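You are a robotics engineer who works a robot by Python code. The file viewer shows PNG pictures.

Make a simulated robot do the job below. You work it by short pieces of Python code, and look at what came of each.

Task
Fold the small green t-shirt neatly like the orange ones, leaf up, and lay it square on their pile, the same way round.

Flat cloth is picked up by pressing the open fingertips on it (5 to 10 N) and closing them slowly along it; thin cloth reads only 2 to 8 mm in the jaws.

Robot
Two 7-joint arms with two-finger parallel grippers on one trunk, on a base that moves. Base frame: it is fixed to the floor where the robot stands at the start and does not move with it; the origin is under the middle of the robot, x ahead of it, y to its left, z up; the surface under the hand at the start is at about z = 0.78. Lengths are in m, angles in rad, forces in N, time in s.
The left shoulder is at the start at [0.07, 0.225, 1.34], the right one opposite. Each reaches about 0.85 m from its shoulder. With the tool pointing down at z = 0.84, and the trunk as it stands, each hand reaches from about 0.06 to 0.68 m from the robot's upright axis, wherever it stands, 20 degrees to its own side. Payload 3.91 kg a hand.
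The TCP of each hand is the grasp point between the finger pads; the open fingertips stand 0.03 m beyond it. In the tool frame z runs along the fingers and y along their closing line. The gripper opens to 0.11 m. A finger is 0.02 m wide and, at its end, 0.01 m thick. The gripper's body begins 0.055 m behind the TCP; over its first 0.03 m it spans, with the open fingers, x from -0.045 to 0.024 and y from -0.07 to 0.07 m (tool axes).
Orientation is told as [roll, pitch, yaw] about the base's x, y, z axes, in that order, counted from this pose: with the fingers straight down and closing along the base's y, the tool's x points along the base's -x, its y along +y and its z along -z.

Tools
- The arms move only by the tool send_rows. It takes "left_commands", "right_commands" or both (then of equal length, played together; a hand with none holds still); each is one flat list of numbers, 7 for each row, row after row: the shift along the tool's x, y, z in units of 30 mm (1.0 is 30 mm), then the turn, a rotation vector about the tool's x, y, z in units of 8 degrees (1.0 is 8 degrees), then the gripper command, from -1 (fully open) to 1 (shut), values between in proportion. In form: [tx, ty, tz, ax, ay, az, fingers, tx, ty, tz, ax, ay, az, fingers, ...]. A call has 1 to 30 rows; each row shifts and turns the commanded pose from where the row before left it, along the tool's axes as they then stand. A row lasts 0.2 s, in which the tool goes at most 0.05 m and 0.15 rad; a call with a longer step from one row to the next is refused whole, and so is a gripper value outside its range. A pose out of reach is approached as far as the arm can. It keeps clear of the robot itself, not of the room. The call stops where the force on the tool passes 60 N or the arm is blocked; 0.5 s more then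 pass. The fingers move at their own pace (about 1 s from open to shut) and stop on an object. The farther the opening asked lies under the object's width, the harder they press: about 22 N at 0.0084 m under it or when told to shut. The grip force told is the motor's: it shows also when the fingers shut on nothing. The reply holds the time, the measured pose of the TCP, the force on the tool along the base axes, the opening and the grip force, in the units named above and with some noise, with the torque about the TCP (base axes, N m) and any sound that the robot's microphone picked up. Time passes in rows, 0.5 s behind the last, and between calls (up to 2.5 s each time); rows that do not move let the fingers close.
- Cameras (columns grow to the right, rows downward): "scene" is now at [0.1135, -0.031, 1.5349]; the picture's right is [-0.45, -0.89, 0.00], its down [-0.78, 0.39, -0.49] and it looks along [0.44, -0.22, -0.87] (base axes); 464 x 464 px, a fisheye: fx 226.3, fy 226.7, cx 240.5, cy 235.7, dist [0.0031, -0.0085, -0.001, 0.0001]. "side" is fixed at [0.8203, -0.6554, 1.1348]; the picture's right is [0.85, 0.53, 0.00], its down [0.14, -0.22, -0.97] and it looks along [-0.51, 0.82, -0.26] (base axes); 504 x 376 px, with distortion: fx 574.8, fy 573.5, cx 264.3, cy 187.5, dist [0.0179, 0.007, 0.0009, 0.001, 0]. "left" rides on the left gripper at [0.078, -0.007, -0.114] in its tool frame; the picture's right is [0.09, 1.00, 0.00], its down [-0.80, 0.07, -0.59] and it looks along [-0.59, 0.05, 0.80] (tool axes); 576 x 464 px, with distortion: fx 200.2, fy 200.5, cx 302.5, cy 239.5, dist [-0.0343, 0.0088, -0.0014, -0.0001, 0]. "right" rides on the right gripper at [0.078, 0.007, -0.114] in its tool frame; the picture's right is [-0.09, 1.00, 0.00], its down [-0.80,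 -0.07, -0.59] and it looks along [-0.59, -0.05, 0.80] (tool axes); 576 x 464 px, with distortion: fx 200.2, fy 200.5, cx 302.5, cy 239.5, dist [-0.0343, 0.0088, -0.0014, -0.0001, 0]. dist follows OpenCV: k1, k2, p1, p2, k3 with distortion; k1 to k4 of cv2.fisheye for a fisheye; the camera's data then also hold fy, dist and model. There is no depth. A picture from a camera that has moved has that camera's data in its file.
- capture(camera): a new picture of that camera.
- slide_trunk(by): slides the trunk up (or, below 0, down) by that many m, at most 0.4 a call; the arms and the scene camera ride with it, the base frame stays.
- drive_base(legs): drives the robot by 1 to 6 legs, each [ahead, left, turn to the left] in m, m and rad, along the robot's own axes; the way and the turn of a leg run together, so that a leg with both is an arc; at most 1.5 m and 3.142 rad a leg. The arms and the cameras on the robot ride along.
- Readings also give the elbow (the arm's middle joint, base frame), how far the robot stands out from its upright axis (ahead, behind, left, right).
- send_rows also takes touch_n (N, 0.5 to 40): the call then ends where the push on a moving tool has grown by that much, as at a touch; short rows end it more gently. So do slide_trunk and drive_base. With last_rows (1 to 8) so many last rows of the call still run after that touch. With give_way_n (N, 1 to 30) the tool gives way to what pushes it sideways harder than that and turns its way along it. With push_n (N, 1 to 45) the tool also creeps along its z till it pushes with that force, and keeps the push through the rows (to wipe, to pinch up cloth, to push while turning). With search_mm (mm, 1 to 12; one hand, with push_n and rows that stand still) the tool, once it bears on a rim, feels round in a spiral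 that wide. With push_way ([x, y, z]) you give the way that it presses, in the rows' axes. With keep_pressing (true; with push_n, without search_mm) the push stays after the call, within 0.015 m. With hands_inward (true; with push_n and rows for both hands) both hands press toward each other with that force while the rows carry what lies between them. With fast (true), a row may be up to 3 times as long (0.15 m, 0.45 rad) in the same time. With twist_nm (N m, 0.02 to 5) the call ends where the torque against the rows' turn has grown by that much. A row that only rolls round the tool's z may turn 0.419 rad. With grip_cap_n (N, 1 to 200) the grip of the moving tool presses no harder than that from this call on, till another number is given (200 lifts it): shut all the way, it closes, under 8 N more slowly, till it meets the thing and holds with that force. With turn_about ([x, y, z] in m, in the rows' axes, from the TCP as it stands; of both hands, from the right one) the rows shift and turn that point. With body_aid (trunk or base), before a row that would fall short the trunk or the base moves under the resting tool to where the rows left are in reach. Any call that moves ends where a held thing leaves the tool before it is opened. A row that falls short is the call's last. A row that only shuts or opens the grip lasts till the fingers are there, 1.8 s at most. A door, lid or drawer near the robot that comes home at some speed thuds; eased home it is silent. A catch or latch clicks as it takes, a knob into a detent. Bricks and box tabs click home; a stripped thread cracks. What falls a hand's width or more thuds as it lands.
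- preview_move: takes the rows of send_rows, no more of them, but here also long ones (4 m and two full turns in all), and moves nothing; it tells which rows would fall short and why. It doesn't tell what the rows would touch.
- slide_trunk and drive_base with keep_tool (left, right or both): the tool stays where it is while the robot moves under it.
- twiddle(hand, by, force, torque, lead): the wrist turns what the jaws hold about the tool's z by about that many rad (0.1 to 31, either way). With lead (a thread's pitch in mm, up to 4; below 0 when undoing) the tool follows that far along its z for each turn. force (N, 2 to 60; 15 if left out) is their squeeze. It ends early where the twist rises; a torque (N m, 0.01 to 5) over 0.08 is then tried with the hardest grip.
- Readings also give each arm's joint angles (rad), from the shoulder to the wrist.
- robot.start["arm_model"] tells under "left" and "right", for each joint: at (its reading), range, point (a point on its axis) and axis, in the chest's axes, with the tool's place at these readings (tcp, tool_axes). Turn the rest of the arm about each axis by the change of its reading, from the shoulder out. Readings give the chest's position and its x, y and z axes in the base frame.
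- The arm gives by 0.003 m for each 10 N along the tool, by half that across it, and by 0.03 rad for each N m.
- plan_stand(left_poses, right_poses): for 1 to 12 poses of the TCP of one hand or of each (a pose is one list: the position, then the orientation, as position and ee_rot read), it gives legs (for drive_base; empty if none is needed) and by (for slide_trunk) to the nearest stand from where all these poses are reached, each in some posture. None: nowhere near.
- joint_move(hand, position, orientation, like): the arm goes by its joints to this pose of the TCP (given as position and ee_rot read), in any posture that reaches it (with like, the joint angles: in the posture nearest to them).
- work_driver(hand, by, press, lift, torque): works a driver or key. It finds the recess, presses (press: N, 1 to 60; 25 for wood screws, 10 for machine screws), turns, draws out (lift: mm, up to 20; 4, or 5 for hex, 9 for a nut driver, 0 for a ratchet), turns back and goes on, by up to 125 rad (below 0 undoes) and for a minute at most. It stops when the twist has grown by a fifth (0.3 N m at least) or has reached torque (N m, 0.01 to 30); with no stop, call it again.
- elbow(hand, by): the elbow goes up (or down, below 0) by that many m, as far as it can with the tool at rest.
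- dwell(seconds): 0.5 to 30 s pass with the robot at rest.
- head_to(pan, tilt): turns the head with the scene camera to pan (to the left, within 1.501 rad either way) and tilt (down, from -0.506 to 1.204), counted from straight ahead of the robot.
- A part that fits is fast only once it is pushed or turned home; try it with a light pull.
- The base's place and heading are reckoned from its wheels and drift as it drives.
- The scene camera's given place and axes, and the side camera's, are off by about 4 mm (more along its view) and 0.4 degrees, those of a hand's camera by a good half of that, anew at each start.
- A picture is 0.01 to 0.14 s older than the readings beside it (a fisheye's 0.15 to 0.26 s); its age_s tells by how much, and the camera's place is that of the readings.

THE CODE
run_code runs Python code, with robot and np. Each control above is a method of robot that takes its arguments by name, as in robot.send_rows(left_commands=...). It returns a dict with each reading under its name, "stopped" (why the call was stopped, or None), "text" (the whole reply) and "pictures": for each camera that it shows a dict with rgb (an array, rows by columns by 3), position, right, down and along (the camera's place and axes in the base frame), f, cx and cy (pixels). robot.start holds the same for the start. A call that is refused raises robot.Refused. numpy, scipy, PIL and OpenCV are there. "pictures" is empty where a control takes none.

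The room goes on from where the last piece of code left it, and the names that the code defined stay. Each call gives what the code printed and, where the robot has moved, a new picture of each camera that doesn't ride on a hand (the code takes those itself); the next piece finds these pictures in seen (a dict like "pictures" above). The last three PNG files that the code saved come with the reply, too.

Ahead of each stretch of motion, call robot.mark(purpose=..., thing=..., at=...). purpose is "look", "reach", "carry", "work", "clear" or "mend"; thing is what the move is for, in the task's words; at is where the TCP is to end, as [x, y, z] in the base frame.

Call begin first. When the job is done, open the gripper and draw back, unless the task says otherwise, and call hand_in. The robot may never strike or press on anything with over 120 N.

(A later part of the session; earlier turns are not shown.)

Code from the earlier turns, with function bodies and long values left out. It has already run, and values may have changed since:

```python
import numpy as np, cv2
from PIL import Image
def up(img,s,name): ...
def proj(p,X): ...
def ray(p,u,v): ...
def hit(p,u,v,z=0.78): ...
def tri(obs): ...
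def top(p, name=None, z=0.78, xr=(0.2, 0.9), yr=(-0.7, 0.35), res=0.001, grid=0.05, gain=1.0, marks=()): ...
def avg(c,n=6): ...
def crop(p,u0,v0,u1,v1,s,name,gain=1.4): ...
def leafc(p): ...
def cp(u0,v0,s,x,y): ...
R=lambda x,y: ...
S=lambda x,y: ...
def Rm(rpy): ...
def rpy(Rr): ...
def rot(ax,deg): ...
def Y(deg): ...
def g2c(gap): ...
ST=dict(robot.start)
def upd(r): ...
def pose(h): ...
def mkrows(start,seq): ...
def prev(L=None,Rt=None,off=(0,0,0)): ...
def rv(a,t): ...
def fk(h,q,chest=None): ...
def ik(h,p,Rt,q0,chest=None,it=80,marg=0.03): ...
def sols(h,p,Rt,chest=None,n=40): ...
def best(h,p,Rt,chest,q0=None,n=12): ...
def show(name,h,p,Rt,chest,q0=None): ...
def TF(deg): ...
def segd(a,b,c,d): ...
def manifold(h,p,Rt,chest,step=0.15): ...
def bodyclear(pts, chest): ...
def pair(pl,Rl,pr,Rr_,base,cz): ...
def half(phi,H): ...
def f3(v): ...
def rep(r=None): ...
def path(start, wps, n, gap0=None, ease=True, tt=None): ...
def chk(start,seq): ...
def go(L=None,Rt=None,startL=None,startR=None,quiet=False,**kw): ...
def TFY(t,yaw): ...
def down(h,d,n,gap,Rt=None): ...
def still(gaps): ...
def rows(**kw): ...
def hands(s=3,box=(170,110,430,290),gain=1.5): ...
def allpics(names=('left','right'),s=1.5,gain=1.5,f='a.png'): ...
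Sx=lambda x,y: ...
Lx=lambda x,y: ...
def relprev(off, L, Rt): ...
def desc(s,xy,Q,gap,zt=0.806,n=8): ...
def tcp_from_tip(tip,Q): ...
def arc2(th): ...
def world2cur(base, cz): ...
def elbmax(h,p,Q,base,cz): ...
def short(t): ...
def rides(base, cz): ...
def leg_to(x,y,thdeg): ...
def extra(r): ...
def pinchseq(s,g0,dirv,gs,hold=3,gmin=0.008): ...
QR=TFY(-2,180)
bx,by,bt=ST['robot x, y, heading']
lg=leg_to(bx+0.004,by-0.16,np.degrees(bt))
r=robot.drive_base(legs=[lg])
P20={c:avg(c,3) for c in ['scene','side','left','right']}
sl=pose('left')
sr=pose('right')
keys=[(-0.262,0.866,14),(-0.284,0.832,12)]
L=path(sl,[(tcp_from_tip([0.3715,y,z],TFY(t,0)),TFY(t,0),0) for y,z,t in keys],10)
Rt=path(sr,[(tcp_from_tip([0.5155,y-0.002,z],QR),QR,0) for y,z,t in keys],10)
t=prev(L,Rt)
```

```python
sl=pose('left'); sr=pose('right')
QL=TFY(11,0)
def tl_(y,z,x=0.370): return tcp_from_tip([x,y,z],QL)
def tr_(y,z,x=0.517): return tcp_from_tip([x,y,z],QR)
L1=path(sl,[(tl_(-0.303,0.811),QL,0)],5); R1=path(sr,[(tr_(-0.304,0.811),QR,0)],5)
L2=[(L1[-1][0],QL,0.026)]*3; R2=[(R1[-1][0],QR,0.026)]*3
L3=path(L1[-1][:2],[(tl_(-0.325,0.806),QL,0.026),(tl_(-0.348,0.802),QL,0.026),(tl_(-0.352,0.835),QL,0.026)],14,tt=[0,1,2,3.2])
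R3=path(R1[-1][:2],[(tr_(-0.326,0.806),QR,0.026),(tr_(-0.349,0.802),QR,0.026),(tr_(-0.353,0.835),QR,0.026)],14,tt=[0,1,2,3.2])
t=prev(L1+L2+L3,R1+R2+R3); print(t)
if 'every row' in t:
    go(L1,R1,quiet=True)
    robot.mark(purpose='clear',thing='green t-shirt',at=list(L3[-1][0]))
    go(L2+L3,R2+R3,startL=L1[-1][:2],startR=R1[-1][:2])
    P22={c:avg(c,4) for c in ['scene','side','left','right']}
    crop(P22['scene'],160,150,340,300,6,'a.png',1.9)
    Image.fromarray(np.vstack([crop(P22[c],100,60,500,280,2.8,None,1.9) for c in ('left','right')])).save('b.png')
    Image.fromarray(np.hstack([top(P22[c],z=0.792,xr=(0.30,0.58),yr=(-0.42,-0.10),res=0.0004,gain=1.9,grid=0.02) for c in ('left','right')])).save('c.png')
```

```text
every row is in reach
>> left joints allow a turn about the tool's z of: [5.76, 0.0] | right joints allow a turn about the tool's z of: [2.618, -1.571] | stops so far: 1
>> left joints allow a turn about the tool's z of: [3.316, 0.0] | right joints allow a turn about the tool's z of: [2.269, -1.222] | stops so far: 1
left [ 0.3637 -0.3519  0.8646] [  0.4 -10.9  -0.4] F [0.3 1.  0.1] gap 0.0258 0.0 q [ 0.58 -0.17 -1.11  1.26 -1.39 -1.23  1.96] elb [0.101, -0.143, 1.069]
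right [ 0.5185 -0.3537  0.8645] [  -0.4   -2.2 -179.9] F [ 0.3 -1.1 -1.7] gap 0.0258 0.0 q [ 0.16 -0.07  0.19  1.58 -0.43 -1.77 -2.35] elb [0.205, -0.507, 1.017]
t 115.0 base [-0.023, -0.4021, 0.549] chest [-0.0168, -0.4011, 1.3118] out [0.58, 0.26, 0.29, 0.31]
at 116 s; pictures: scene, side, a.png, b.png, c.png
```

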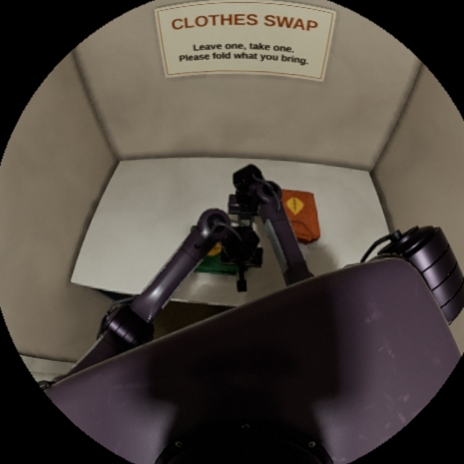

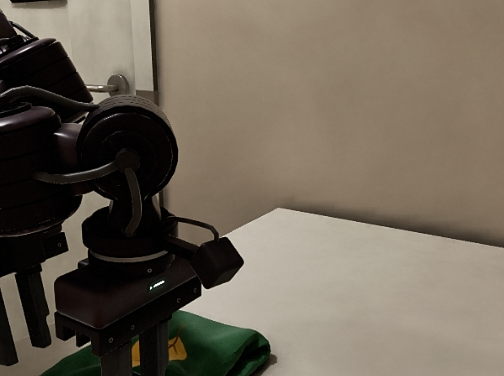

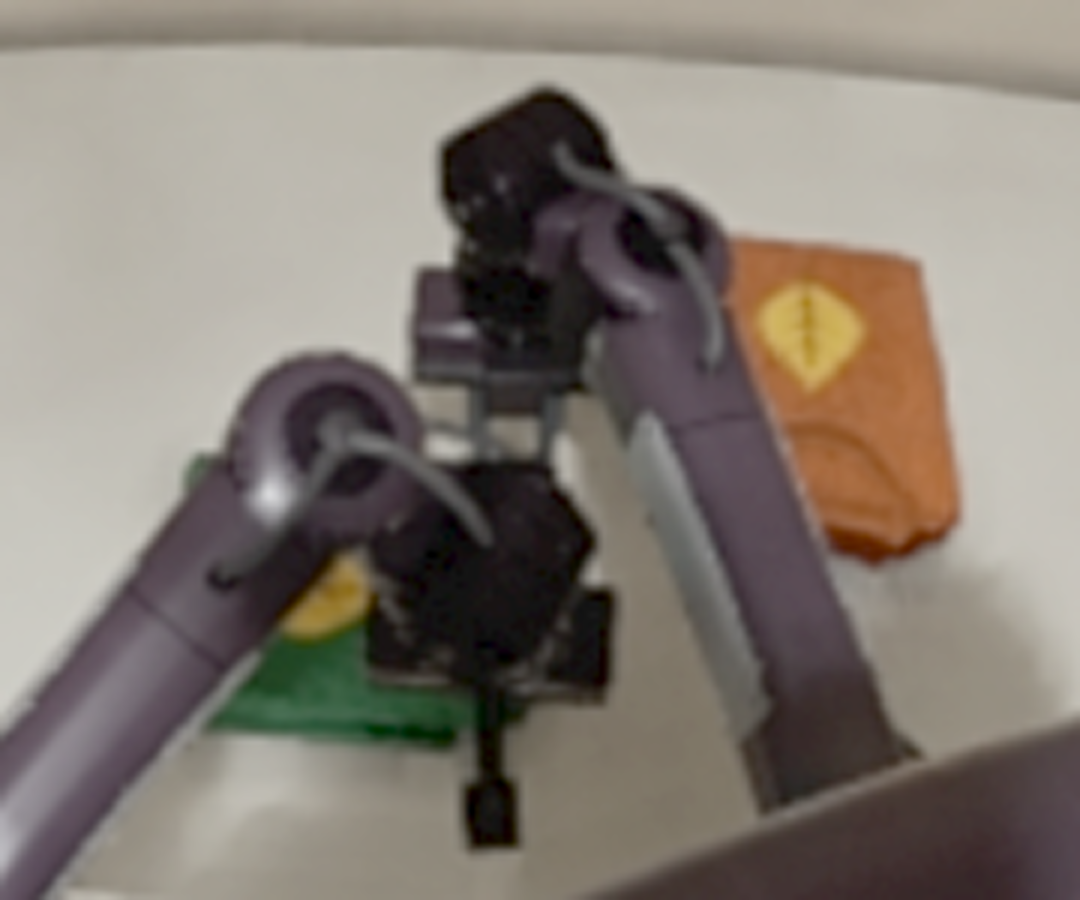

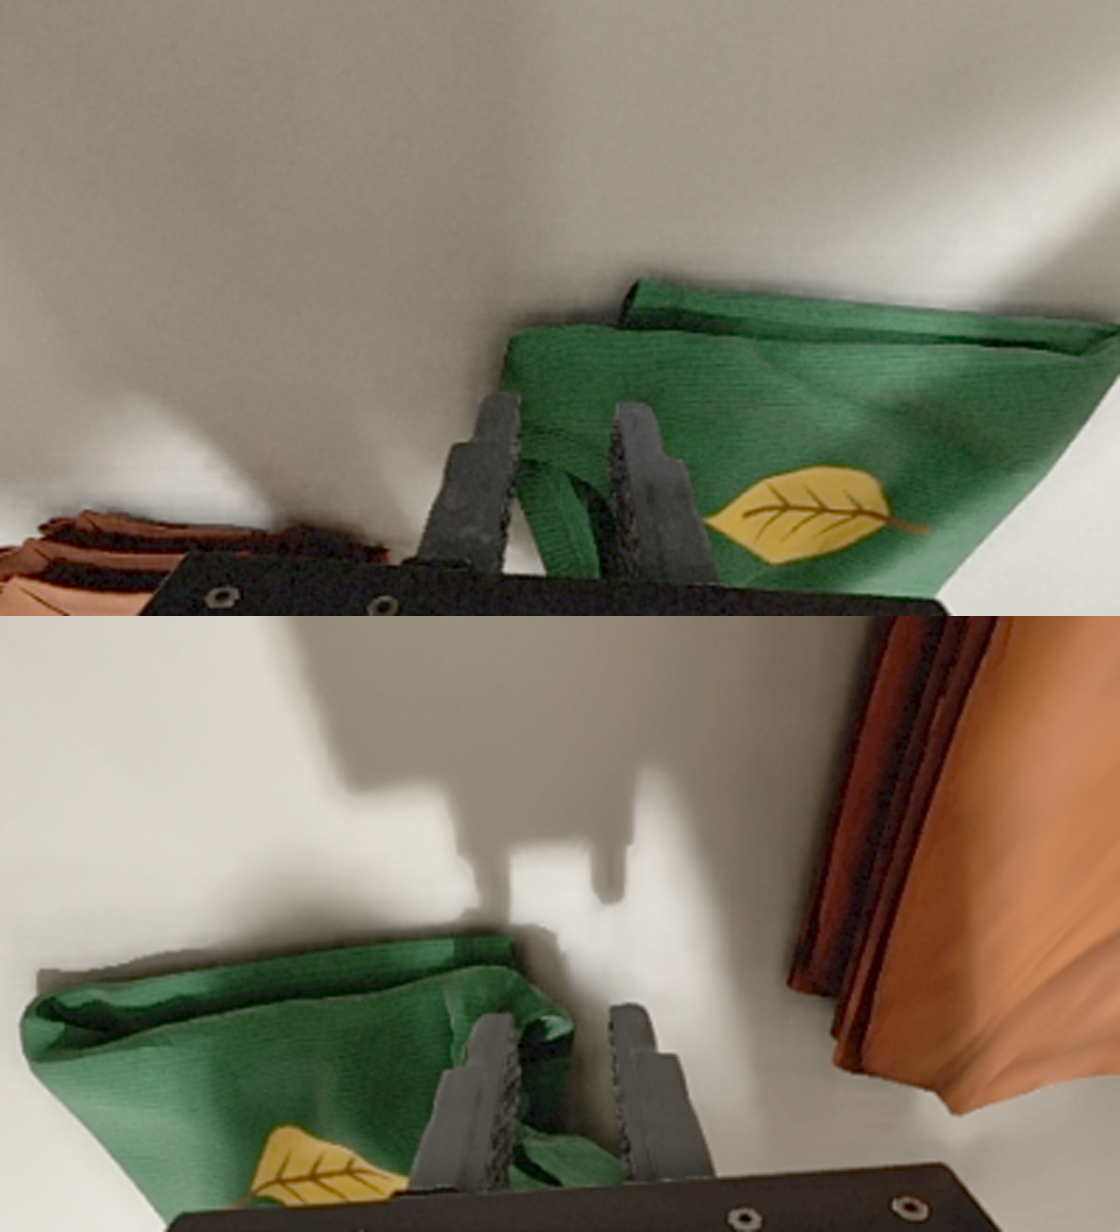

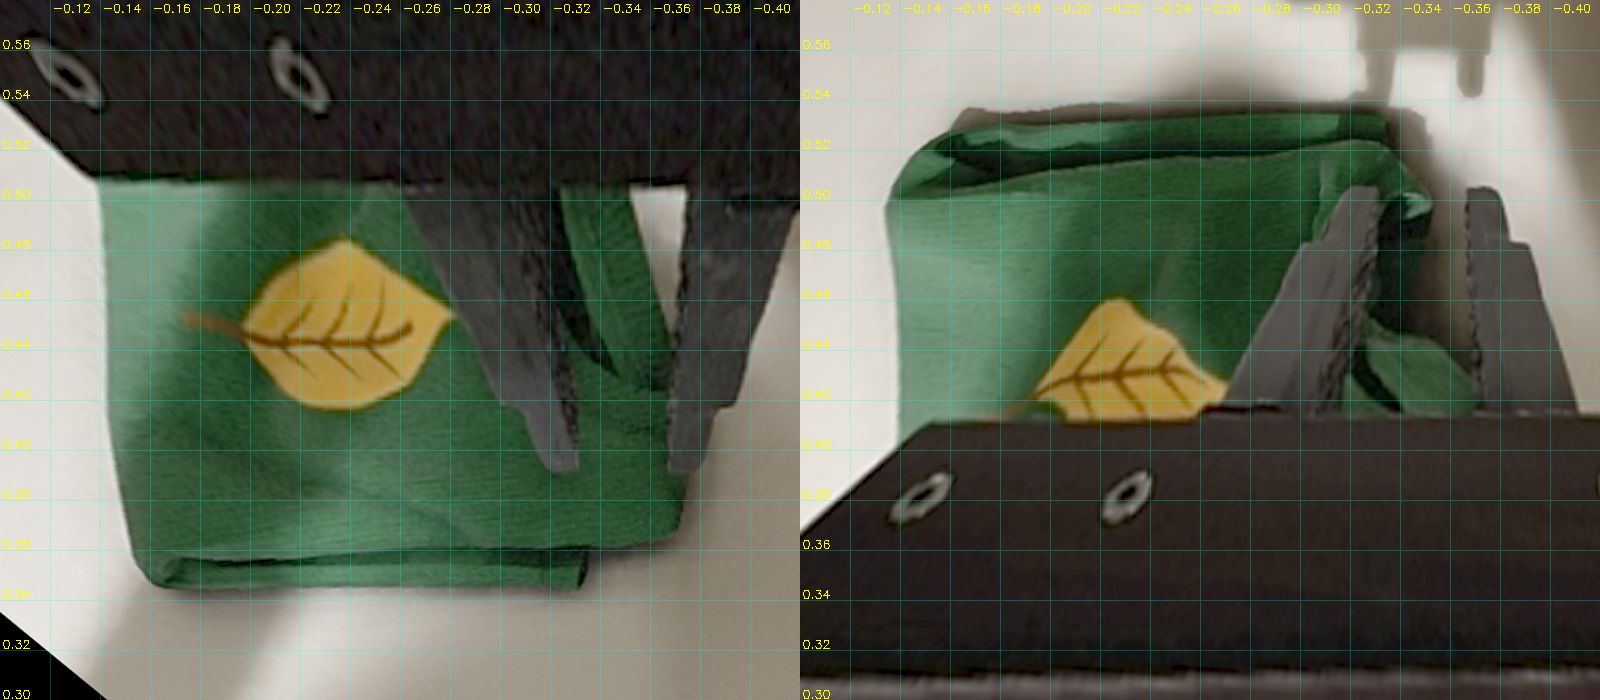

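```python
P22={c:avg(c,8) for c in ['scene','side','left','right']}
crop(P22['right'],220,150,380,280,7,'a.png',2.3)
crop(P22['side'],40,290,290,376,5,'b.png',2.3)
Image.fromarray(np.hstack([crop(P22['right'],340,0,576,280,3,None,1.8),crop(P20['left'],0,150,236,430,3,None,1.8)])).save('c.png')
```

```text
at 116 s; pictures: a.png, b.png, c.png
```

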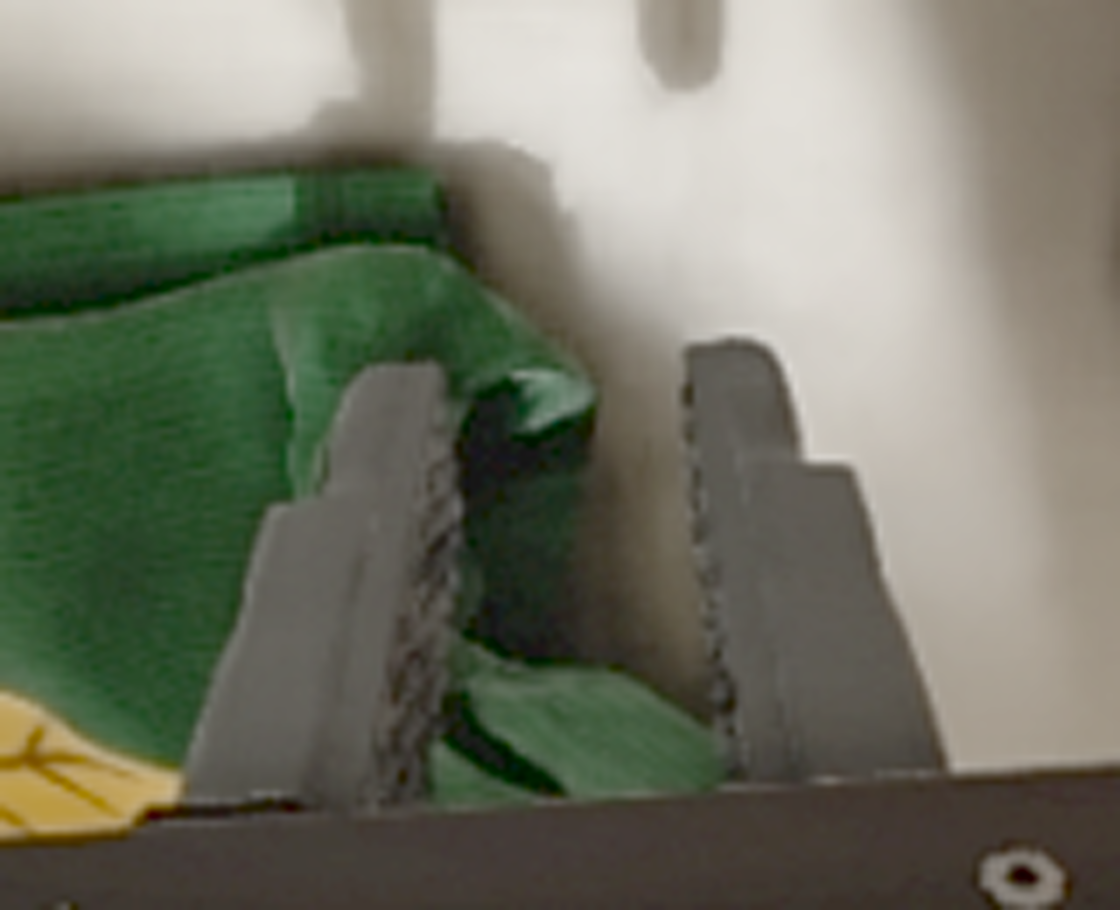

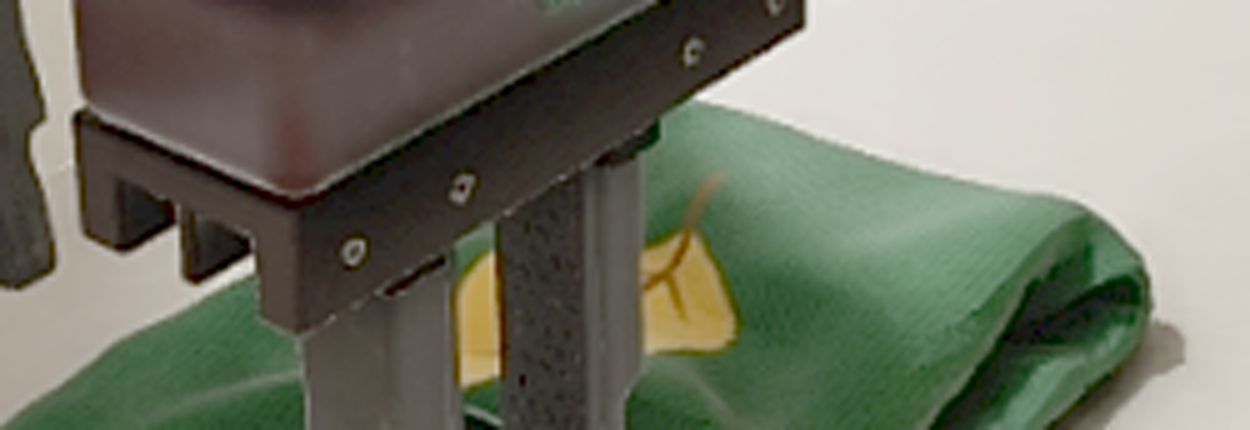

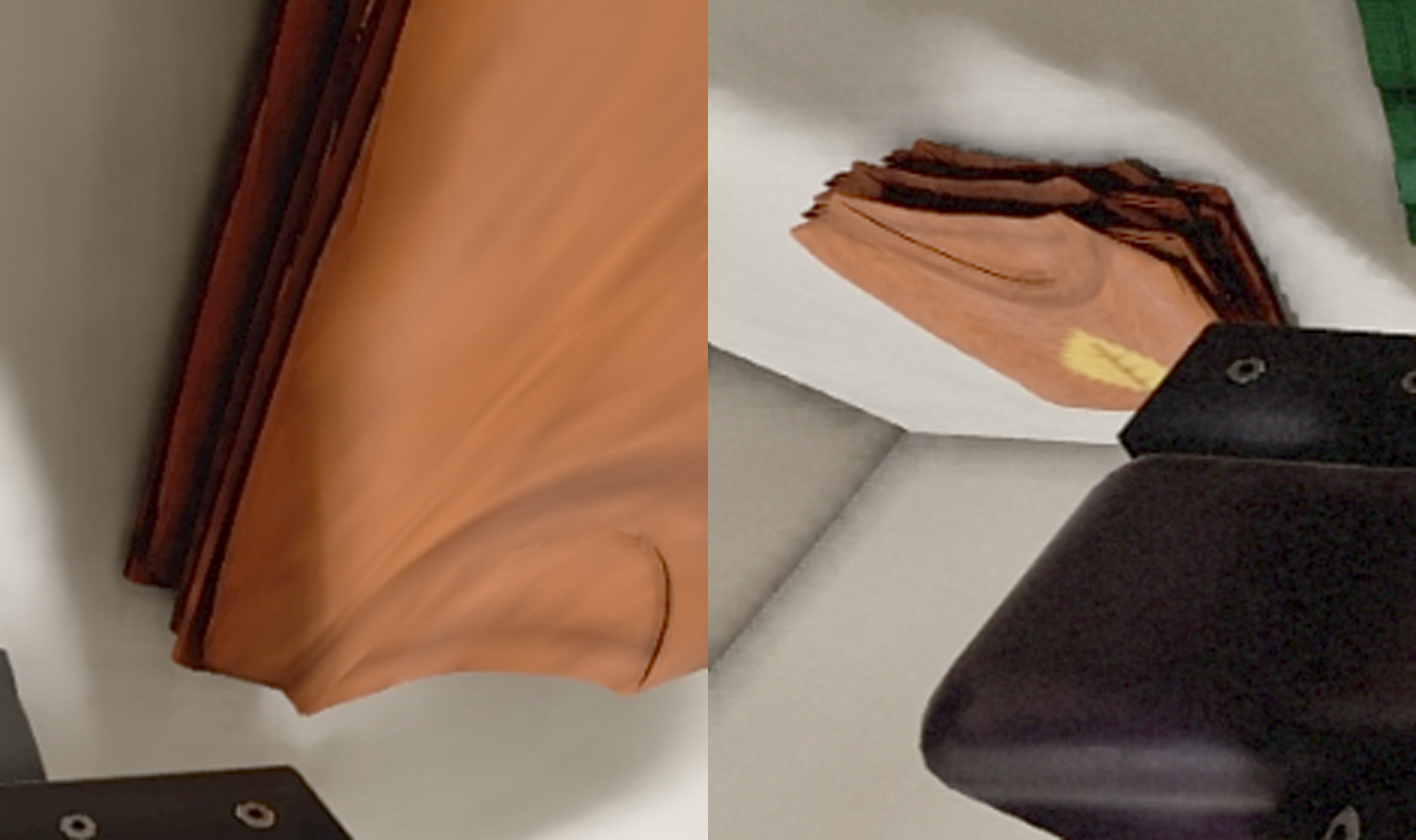

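```python
Ra=lambda x,y: cp(340,0,3,x,y); La=lambda x,y: cp(0,150,3,x-708,y)
for n,a,b in [('colL',(305,715),(1060,212)),('colR',(635,693),(835,195)),('shL',(205,668),(1175,262))]:
    print(n,tri([(P22['right'],*Ra(*a)),(P20['left'],*La(*b))]))
crop(P20['scene'],255,178,335,252,13,'a.png',1.7)
crop(P20['left'],10,180,200,300,6,'b.png',1.9)
top(P20['scene'],'c.png',z=0.838,xr=(0.42,0.76),yr=(-0.70,-0.38),res=0.0004,gain=1.7,grid=0.02)
```

```text
colL (array([ 0.47667378, -0.47753416,  0.83125421]), [array([-0.7, -0.4]), array([-0.6,  0.2])])
colR (array([ 0.47659384, -0.57659374,  0.83150311]), [array([-0.7, -0.3]), array([-0.5,  0.2])])
shL (array([ 0.50217582, -0.43697637,  0.83695886]), [array([-2.8, -1.3]), array([-1.8,  0.4])])
at 116 s; pictures: a.png, b.png, c.png
```

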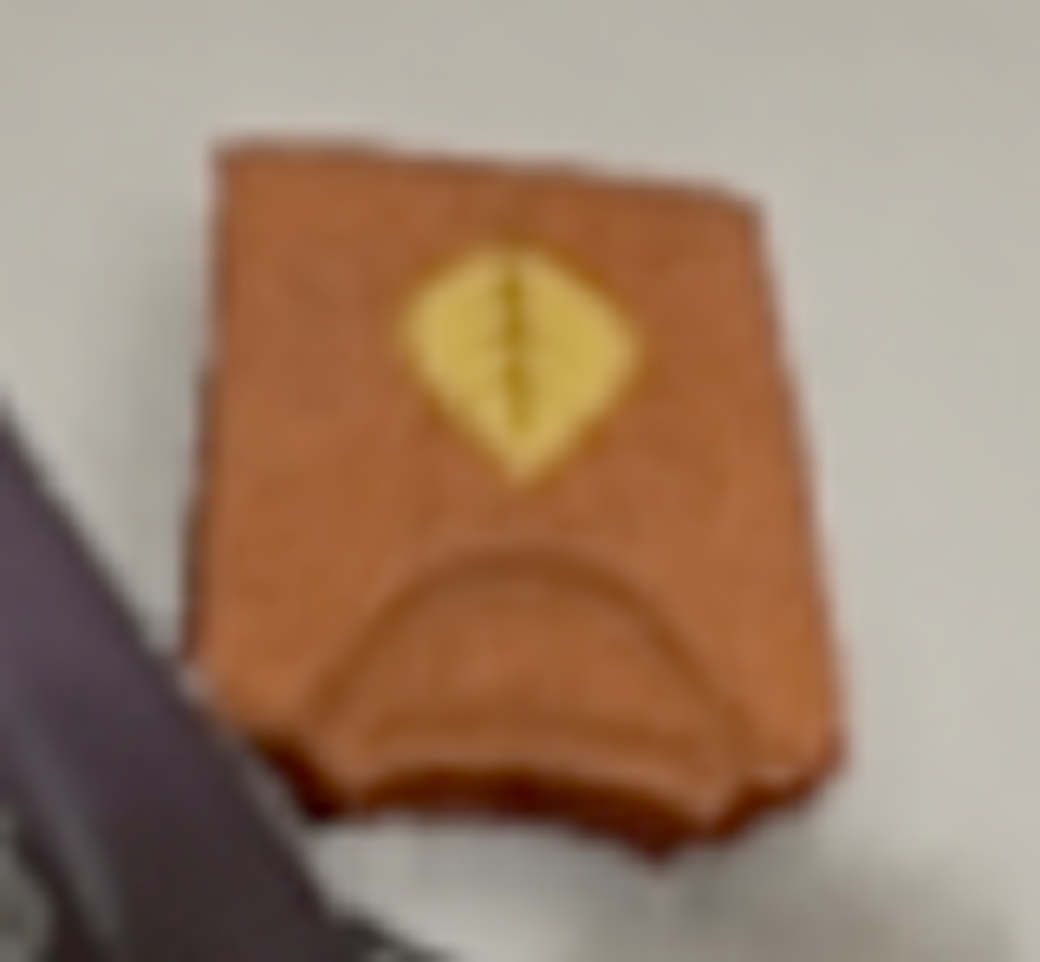

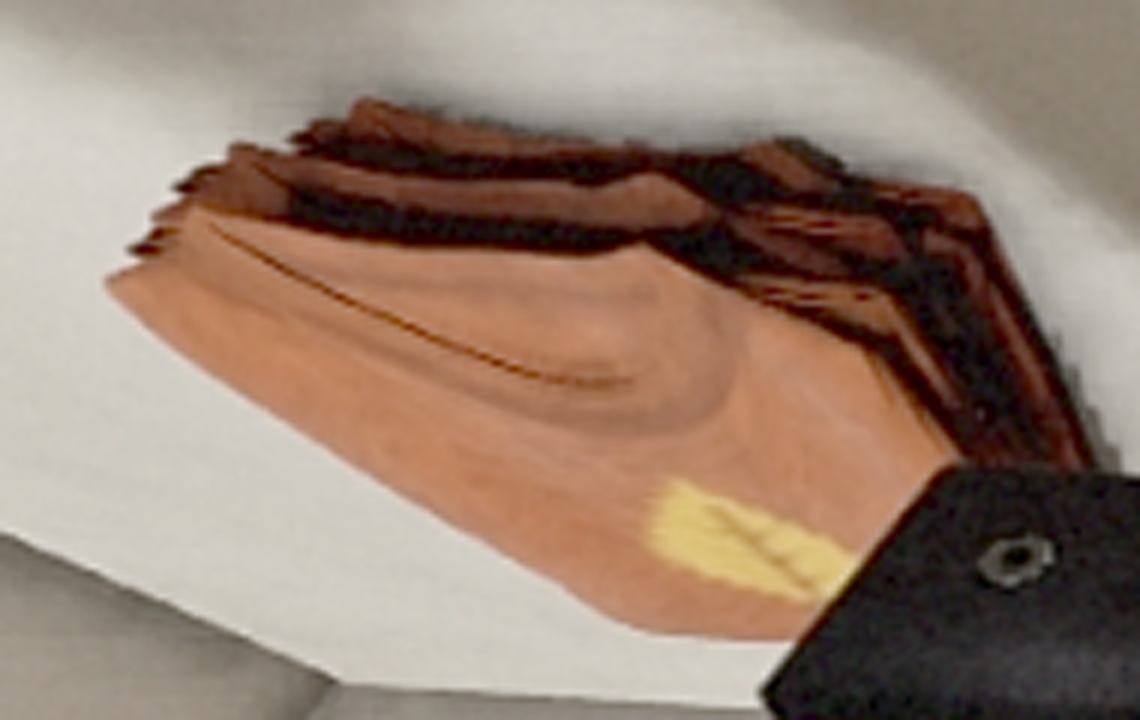

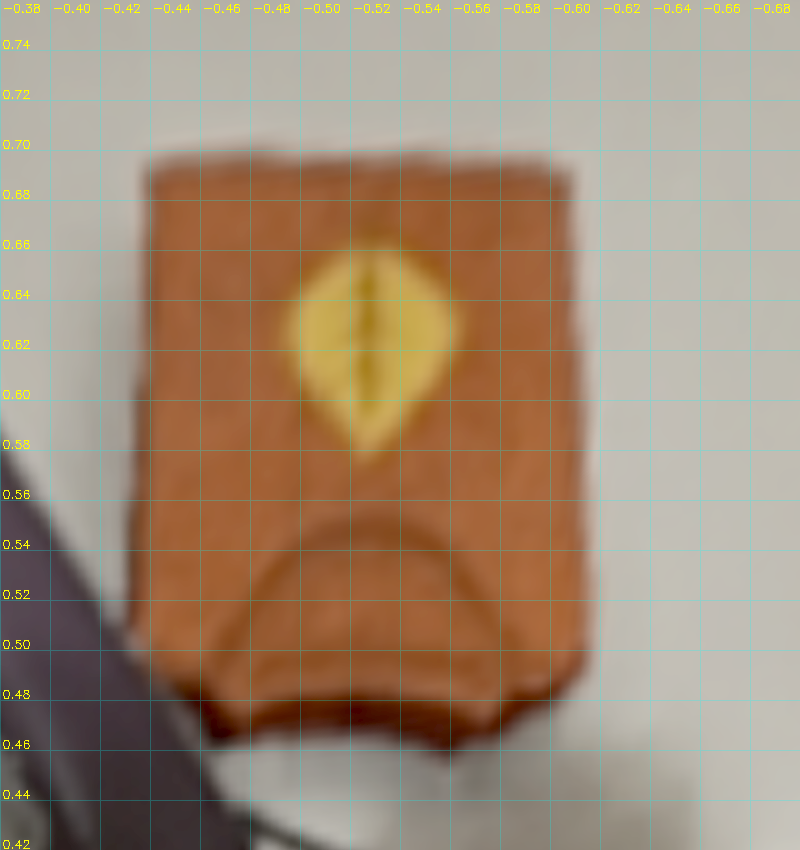

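```python
def armdist(ql=None,qr=None):
    ch=np.array([0.003,0,0]); a=fk('left',ql if ql is not None else ST['left_joint angles'],ch); b=fk('right',qr if qr is not None else ST['right_joint angles'],ch)
    A=np.vstack([a[2],a[0]]); B=np.vstack([b[2],b[0]])
    return round(min(segd(A[i],A[i+1],B[j],B[j+1]) for i in (3,4,5,6) for j in (3,4,5,6)),3)
def wpts(h):
    bx,by,bt=ST['robot x, y, heading']; B=rot([0,0,1],np.degrees(bt))
    f=fk(h,ST[h+'_joint angles'],np.zeros(3)); return np.round(f[2]@B.T+ST['chest position'],3)
print(armdist(),wpts('left')[3:],wpts('right')[3:])
sr=pose('right'); sl=pose('left')
Rt=path(sr,[(tr_(-0.31,0.838,0.507),QR,0.026),(tr_(-0.276,0.822,0.499),QR,0.026),(tr_(-0.279,0.800,0.497),QR,0.026),(tr_(-0.32,0.798,0.497),QR,0.026),(tr_(-0.364,0.795,0.499),QR,0.026),(tr_(-0.36,0.825,0.508),QR,0.026)],28,tt=[0,0.8,1.6,2.3,3.6,5,5.8])
print(short(prev(None,Rt)))
keys=[(-0.36,0.786),(-0.32,0.835),(-0.25,0.91),(-0.16,0.985),(-0.09,0.935),(-0.17,0.925),(-0.24,0.86),(-0.297,0.805)]
for dz in (0,0.05,0.1):
    print(dz,short(prev([(tl_(y,z,0.376)-[0,0,dz if z>0.9 else 0],QL,0) for y,z in keys],[(tr_(y,z,0.512)-[0,0,dz if z>0.9 else 0],QR,0) for y,z in keys])))
```

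```text
0.1 [[ 0.101 -0.144  1.07 ]
 [ 0.347 -0.288  1.081]
 [ 0.326 -0.353  1.051]
 [ 0.337 -0.353  0.997]] [[ 0.205 -0.507  1.017]
 [ 0.472 -0.407  1.041]
 [ 0.524 -0.355  1.055]
 [ 0.522 -0.355  1.   ]]
right : row 4, 5, 6, 7, 8 (row 4: the arm would meet the other arm; short by 0.003 m and 0.0 rad
0 right : row 5 (row 5: the arm would meet the robot's body; short by 0.019 m and 0.0 rad
0.05 every row is in reach
0.1 every row is in reach
at 116 s; pictures: scene, side
```

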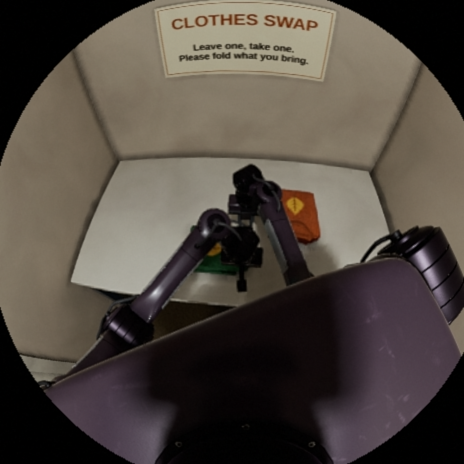

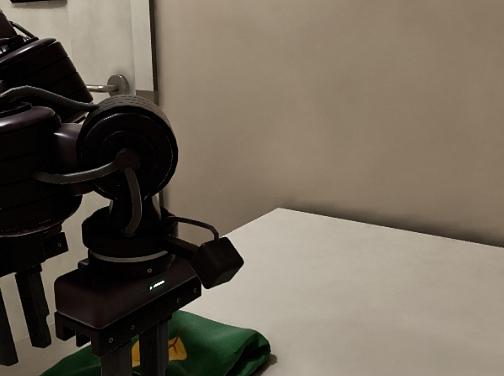

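```python
def Qx(d,Q): return rot([1,0,0],d)@Q
def outer_at(x,y,z,lean,Q,gap):
    # TCP pose that puts the centre of the -y fingertip at x,y,z
    Q2=Qx(lean,Q); yv=Q2[:,1]*np.sign(Q2[1,1])
    return tcp_from_tip(np.array([x,y,z])+yv*(gap/2+0.005),Q2),Q2,gap
sr=pose('right')
W=[outer_at(0.506,-0.325,0.833,12,QR,0.026),outer_at(0.499,-0.290,0.818,20,QR,0.026),outer_at(0.497,-0.293,0.801,20,QR,0.026),outer_at(0.497,-0.335,0.799,15,QR,0.026),outer_at(0.499,-0.386,0.794,8,QR,0.026),outer_at(0.509,-0.386,0.828,5,QR,0.026)]
Rt=path(sr,W,28,tt=[0,0.9,1.7,2.3,3.6,5,5.9])
t=prev(None,Rt); print(chk(sr,Rt),short(t))
if 'every row' in t:
    robot.mark(purpose='mend',thing='green t-shirt',at=list(W[-1][0]))
    go(None,Rt); print(armdist())
    P23={c:avg(c,5) for c in ['left','right']}
    Image.fromarray(np.vstack([crop(P23[c],100,60,500,280,2.8,None,1.9) for c in ('left','right')])).save('b.png')
    Image.fromarray(np.hstack([top(P23[c],z=0.79,xr=(0.30,0.58),yr=(-0.42,-0.10),res=0.0004,gain=1.9,grid=0.02) for c in ('left','right')])).save('c.png')
```

```text
(np.float64(0.011896571868246171), np.float64(0.05105130200857242)) right : row 5, 6, 7, 8, 9 (row 5: the arm would meet the robot's body; short by 0.01 m and 0.052 rad
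at 116 s; pictures: scene, side
```

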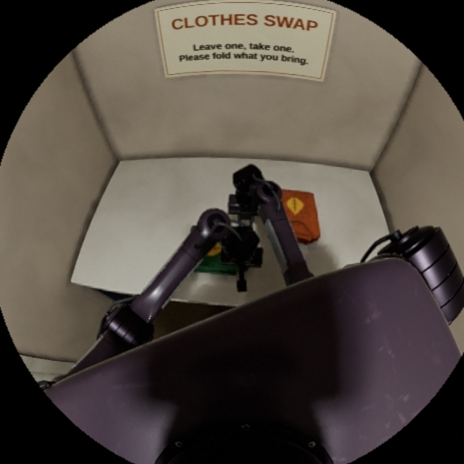

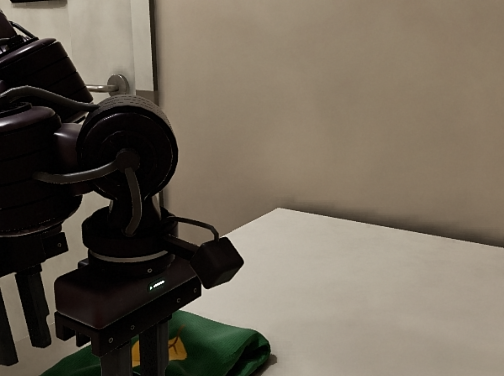

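```python
ok=None
for lean,ty in ((10,-6),(12,-8),(8,-8),(14,-4),(6,-10),(16,-8)):
    Qb=TFY(ty,180)
    W=[outer_at(0.507,-0.328,0.830,lean*0.6,TFY((ty-2)/2,180),0.026),outer_at(0.499,-0.291,0.818,lean,Qb,0.026),outer_at(0.497,-0.293,0.8015,lean,Qb,0.026),outer_at(0.497,-0.335,0.7995,lean,Qb,0.026),outer_at(0.499,-0.386,0.795,7,Qb,0.026),outer_at(0.509,-0.386,0.828,5,TFY(-4,180),0.026)]
    Rt=path(sr,W,28,tt=[0,0.9,1.7,2.3,3.6,5,5.9])
    t=prev(None,Rt); print(lean,ty,short(t))
    if 'every row' in t: ok=Rt; break
if ok:
    robot.mark(purpose='mend',thing='green t-shirt',at=list(W[-1][0]))
    go(None,ok); print(armdist())
    P23={c:avg(c,5) for c in ['left','right']}
    Image.fromarray(np.vstack([crop(P23[c],100,60,500,280,2.8,None,1.9) for c in ('left','right')])).save('b.png')
    Image.fromarray(np.hstack([top(P23[c],z=0.79,xr=(0.30,0.58),yr=(-0.42,-0.10),res=0.0004,gain=1.9,grid=0.02) for c in ('left','right')])).save('c.png')
```

```text
10 -6 right : row 5, 6, 7, 8 (row 5: the arm would meet the other arm; short by 0.008 m and 0.017 rad
12 -8 right : row 5, 6, 7, 8 (row 5: the arm would meet the other arm; short by 0.008 m and 0.017 rad
8 -8 right : row 5, 6, 7, 8 (row 5: the arm would meet the other arm; short by 0.009 m and 0.017 rad
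14 -4 right : row 5, 6, 7, 8 (row 5: the arm would meet the other arm; short by 0.005 m and 0.017 rad
6 -10 right : row 5, 6, 7, 8 (row 5: the arm would meet the other arm; short by 0.011 m and 0.017 rad
16 -8 right : row 5, 6, 7, 8, 9 (row 5: the arm would meet the robot's body; short by 0.007 m and 0.035 rad
at 116 s; pictures: scene, side
```

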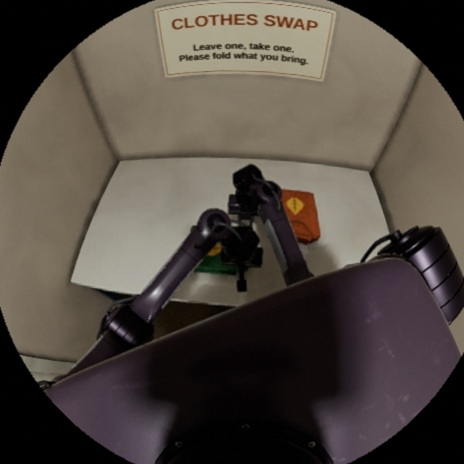

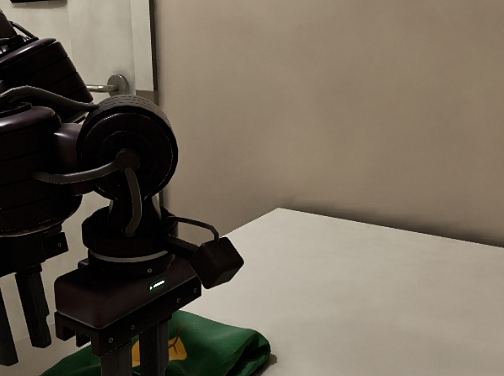

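```python
ok=None; sl=pose('left')
QLp=Qx(5,QL)
for lean,ty in ((12,-4),(10,-3),(8,-3)):
    Qb=TFY(ty,180)
    W=[outer_at(0.507,-0.328,0.830,lean*0.6,TFY((ty-2)/2,180),0.026),outer_at(0.499,-0.291,0.818,lean,Qb,0.026),outer_at(0.497,-0.293,0.8015,lean,Qb,0.026),outer_at(0.497,-0.335,0.7995,lean,Qb,0.026),outer_at(0.499,-0.386,0.795,7,Qb,0.026),outer_at(0.509,-0.386,0.828,5,TFY(-4,180),0.026)]
    tt=[0,0.9,1.7,2.3,3.6,5,5.9]
    Rt=path(sr,W,28,tt=tt)
    L=path(sl,[(tl_(-0.305,0.835,0.364),QL,0.026),(tl_(-0.305,0.835,0.364),QL,0.026),(tl_(-0.335,0.832,0.368),QL,0.026),(tl_(-0.355,0.828,0.374),QL,0.026)],28,tt=[0,1.5,2.6,4.6,5.9])
    t=prev(L,Rt); print(lean,ty,short(t))
    if 'every row' in t: ok=Rt; break
if ok:
    robot.mark(purpose='mend',thing='green t-shirt',at=list(W[-1][0]))
    go(L,ok); print(armdist())
    P23={c:avg(c,5) for c in ['left','right']}
    Image.fromarray(np.vstack([crop(P23[c],100,60,500,280,2.8,None,1.9) for c in ('left','right')])).save('b.png')
    Image.fromarray(np.hstack([top(P23[c],z=0.79,xr=(0.30,0.58),yr=(-0.42,-0.10),res=0.0004,gain=1.9,grid=0.02) for c in ('left','right')])).save('c.png')
```

```text
12 -4 right : row 8, 11 (row 8: the arm would meet the robot's body; short by 0.009 m and 0.017 rad
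10 -3 every row is in reach
>> left joints allow a turn about the tool's z of: [3.316, -0.175] | right joints allow a turn about the tool's z of: [2.443, -0.698] | stops so far: 1
left [ 0.3687 -0.3551  0.8571] [ -0.1 -10.9   0.2] F [1.  1.7 0.9] gap 0.0258 0.0 q [ 0.58 -0.17 -1.12  1.24 -1.32 -1.21  1.9 ] elb [0.102, -0.143, 1.07]
right [ 0.5105 -0.3706  0.8586] [  -5.    -3.8 -179.8] F [-0.2 -0.9 -1.8] gap 0.0258 0.1 q [ 0.1  -0.13  0.28  1.64 -0.29 -1.75 -2.58] elb [0.183, -0.502, 1.015]
t 122.2 base [-0.023, -0.4021, 0.549] chest [-0.0169, -0.4011, 1.3115] out [0.56, 0.26, 0.29, 0.33]
0.102
at 123 s; pictures: scene, side, b.png, c.png
```

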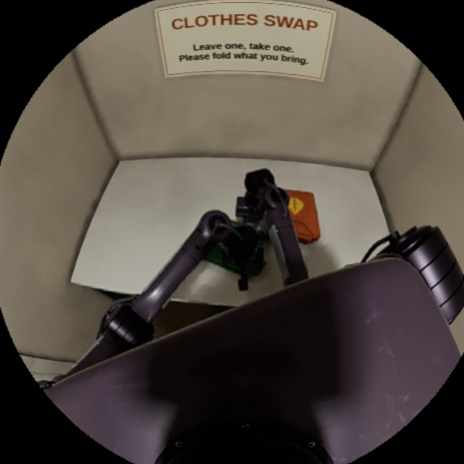

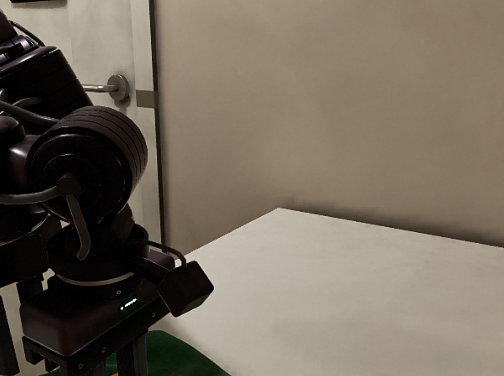

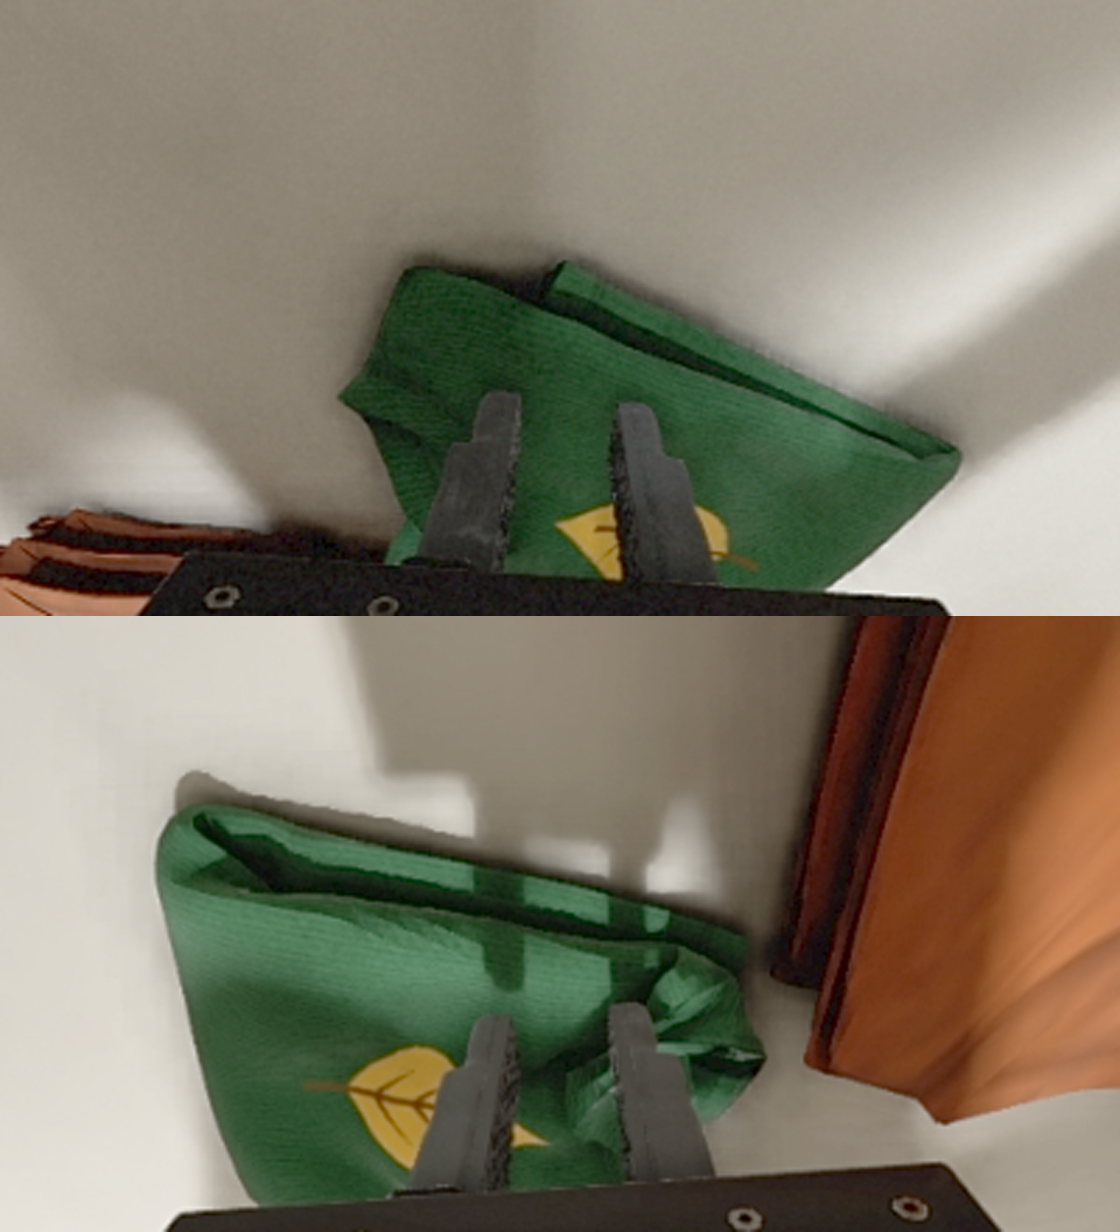

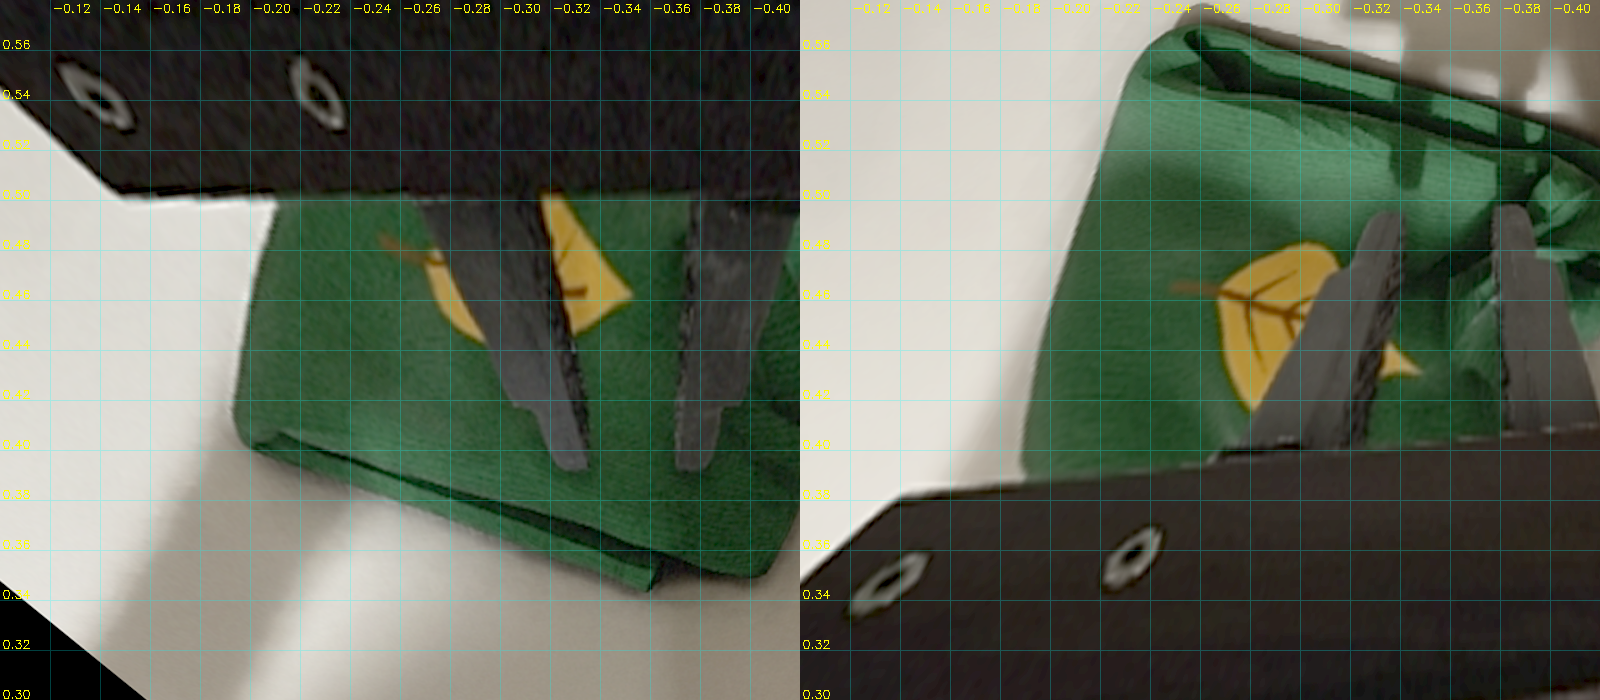

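```python
sl=pose('left'); sr=pose('right')
L=path(sl,[([0.345,-0.27,0.885],TFY(11,-15),0.034),([0.30,-0.14,0.90],rot([0,0,1],31.5)@TFY(8,-90),0.034)],16)
Rt=path(sr,[([0.50,-0.345,0.868],TFY(-2,175),0.06),([0.461,-0.296,0.852],Y(161),0.08),([0.460,-0.295,0.838],Y(161),0.08)],16,gap0=0.026,tt=[0,1,2,2.5])
slide=[([0.460,-0.295,0.82],Y(161),0.08),([0.485,-0.255,0.82],Y(147),0.08),([0.525,-0.255,0.82],Y(115),0.08),([0.548,-0.268,0.82],Y(90),0.08)]
t=prev(L+[L[-1]]*4,Rt+slide); print(chk(sl,L),short(t))
if 'every row' in t:
    robot.mark(purpose='mend',thing='green t-shirt',at=[0.46,-0.295,0.82])
    go(L,Rt)
    P24={c:avg(c,4) for c in ['right','scene']}
    top(P24['right'],'a.png',z=0.795,xr=(0.30,0.62),yr=(-0.48,-0.14),res=0.0004,gain=1.9,grid=0.02)
    top(P24['scene'],'b.png',z=0.795,xr=(0.30,0.62),yr=(-0.48,-0.14),res=0.0004,gain=1.9,grid=0.02)
```

```text
(np.float64(0.02027198125736605), np.float64(0.08393464421040508)) every row is in reach
>> left joints allow a turn about the tool's z of: [4.712, -1.745] | right joints allow a turn about the tool's z of: [2.094, -1.92] | stops so far: 1
left [ 0.2991 -0.1395  0.9   ] [  8.2  -0.5 -58.4] F [ 1.6 -0.2  0.1] gap 0.0339 0.1 q [ 1.38  0.42 -1.86  1.81 -1.21 -0.39  1.36] elb [0.103, 0.061, 1.252]
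right [ 0.4593 -0.294   0.838 ] [3.000e-01 1.000e-01 1.611e+02] F [ 0.7  1.2 -1.1] gap 0.0798 0.0 q [ 0.06 -0.01 -0.15  1.61 -0.08 -1.67 -2.03] elb [0.186, -0.531, 1.012]
t 126.2 base [-0.023, -0.4021, 0.549] chest [-0.0173, -0.3999, 1.3118] out [0.53, 0.26, 0.4, 0.28]
at 126 s; pictures: scene, side, a.png, b.png
```

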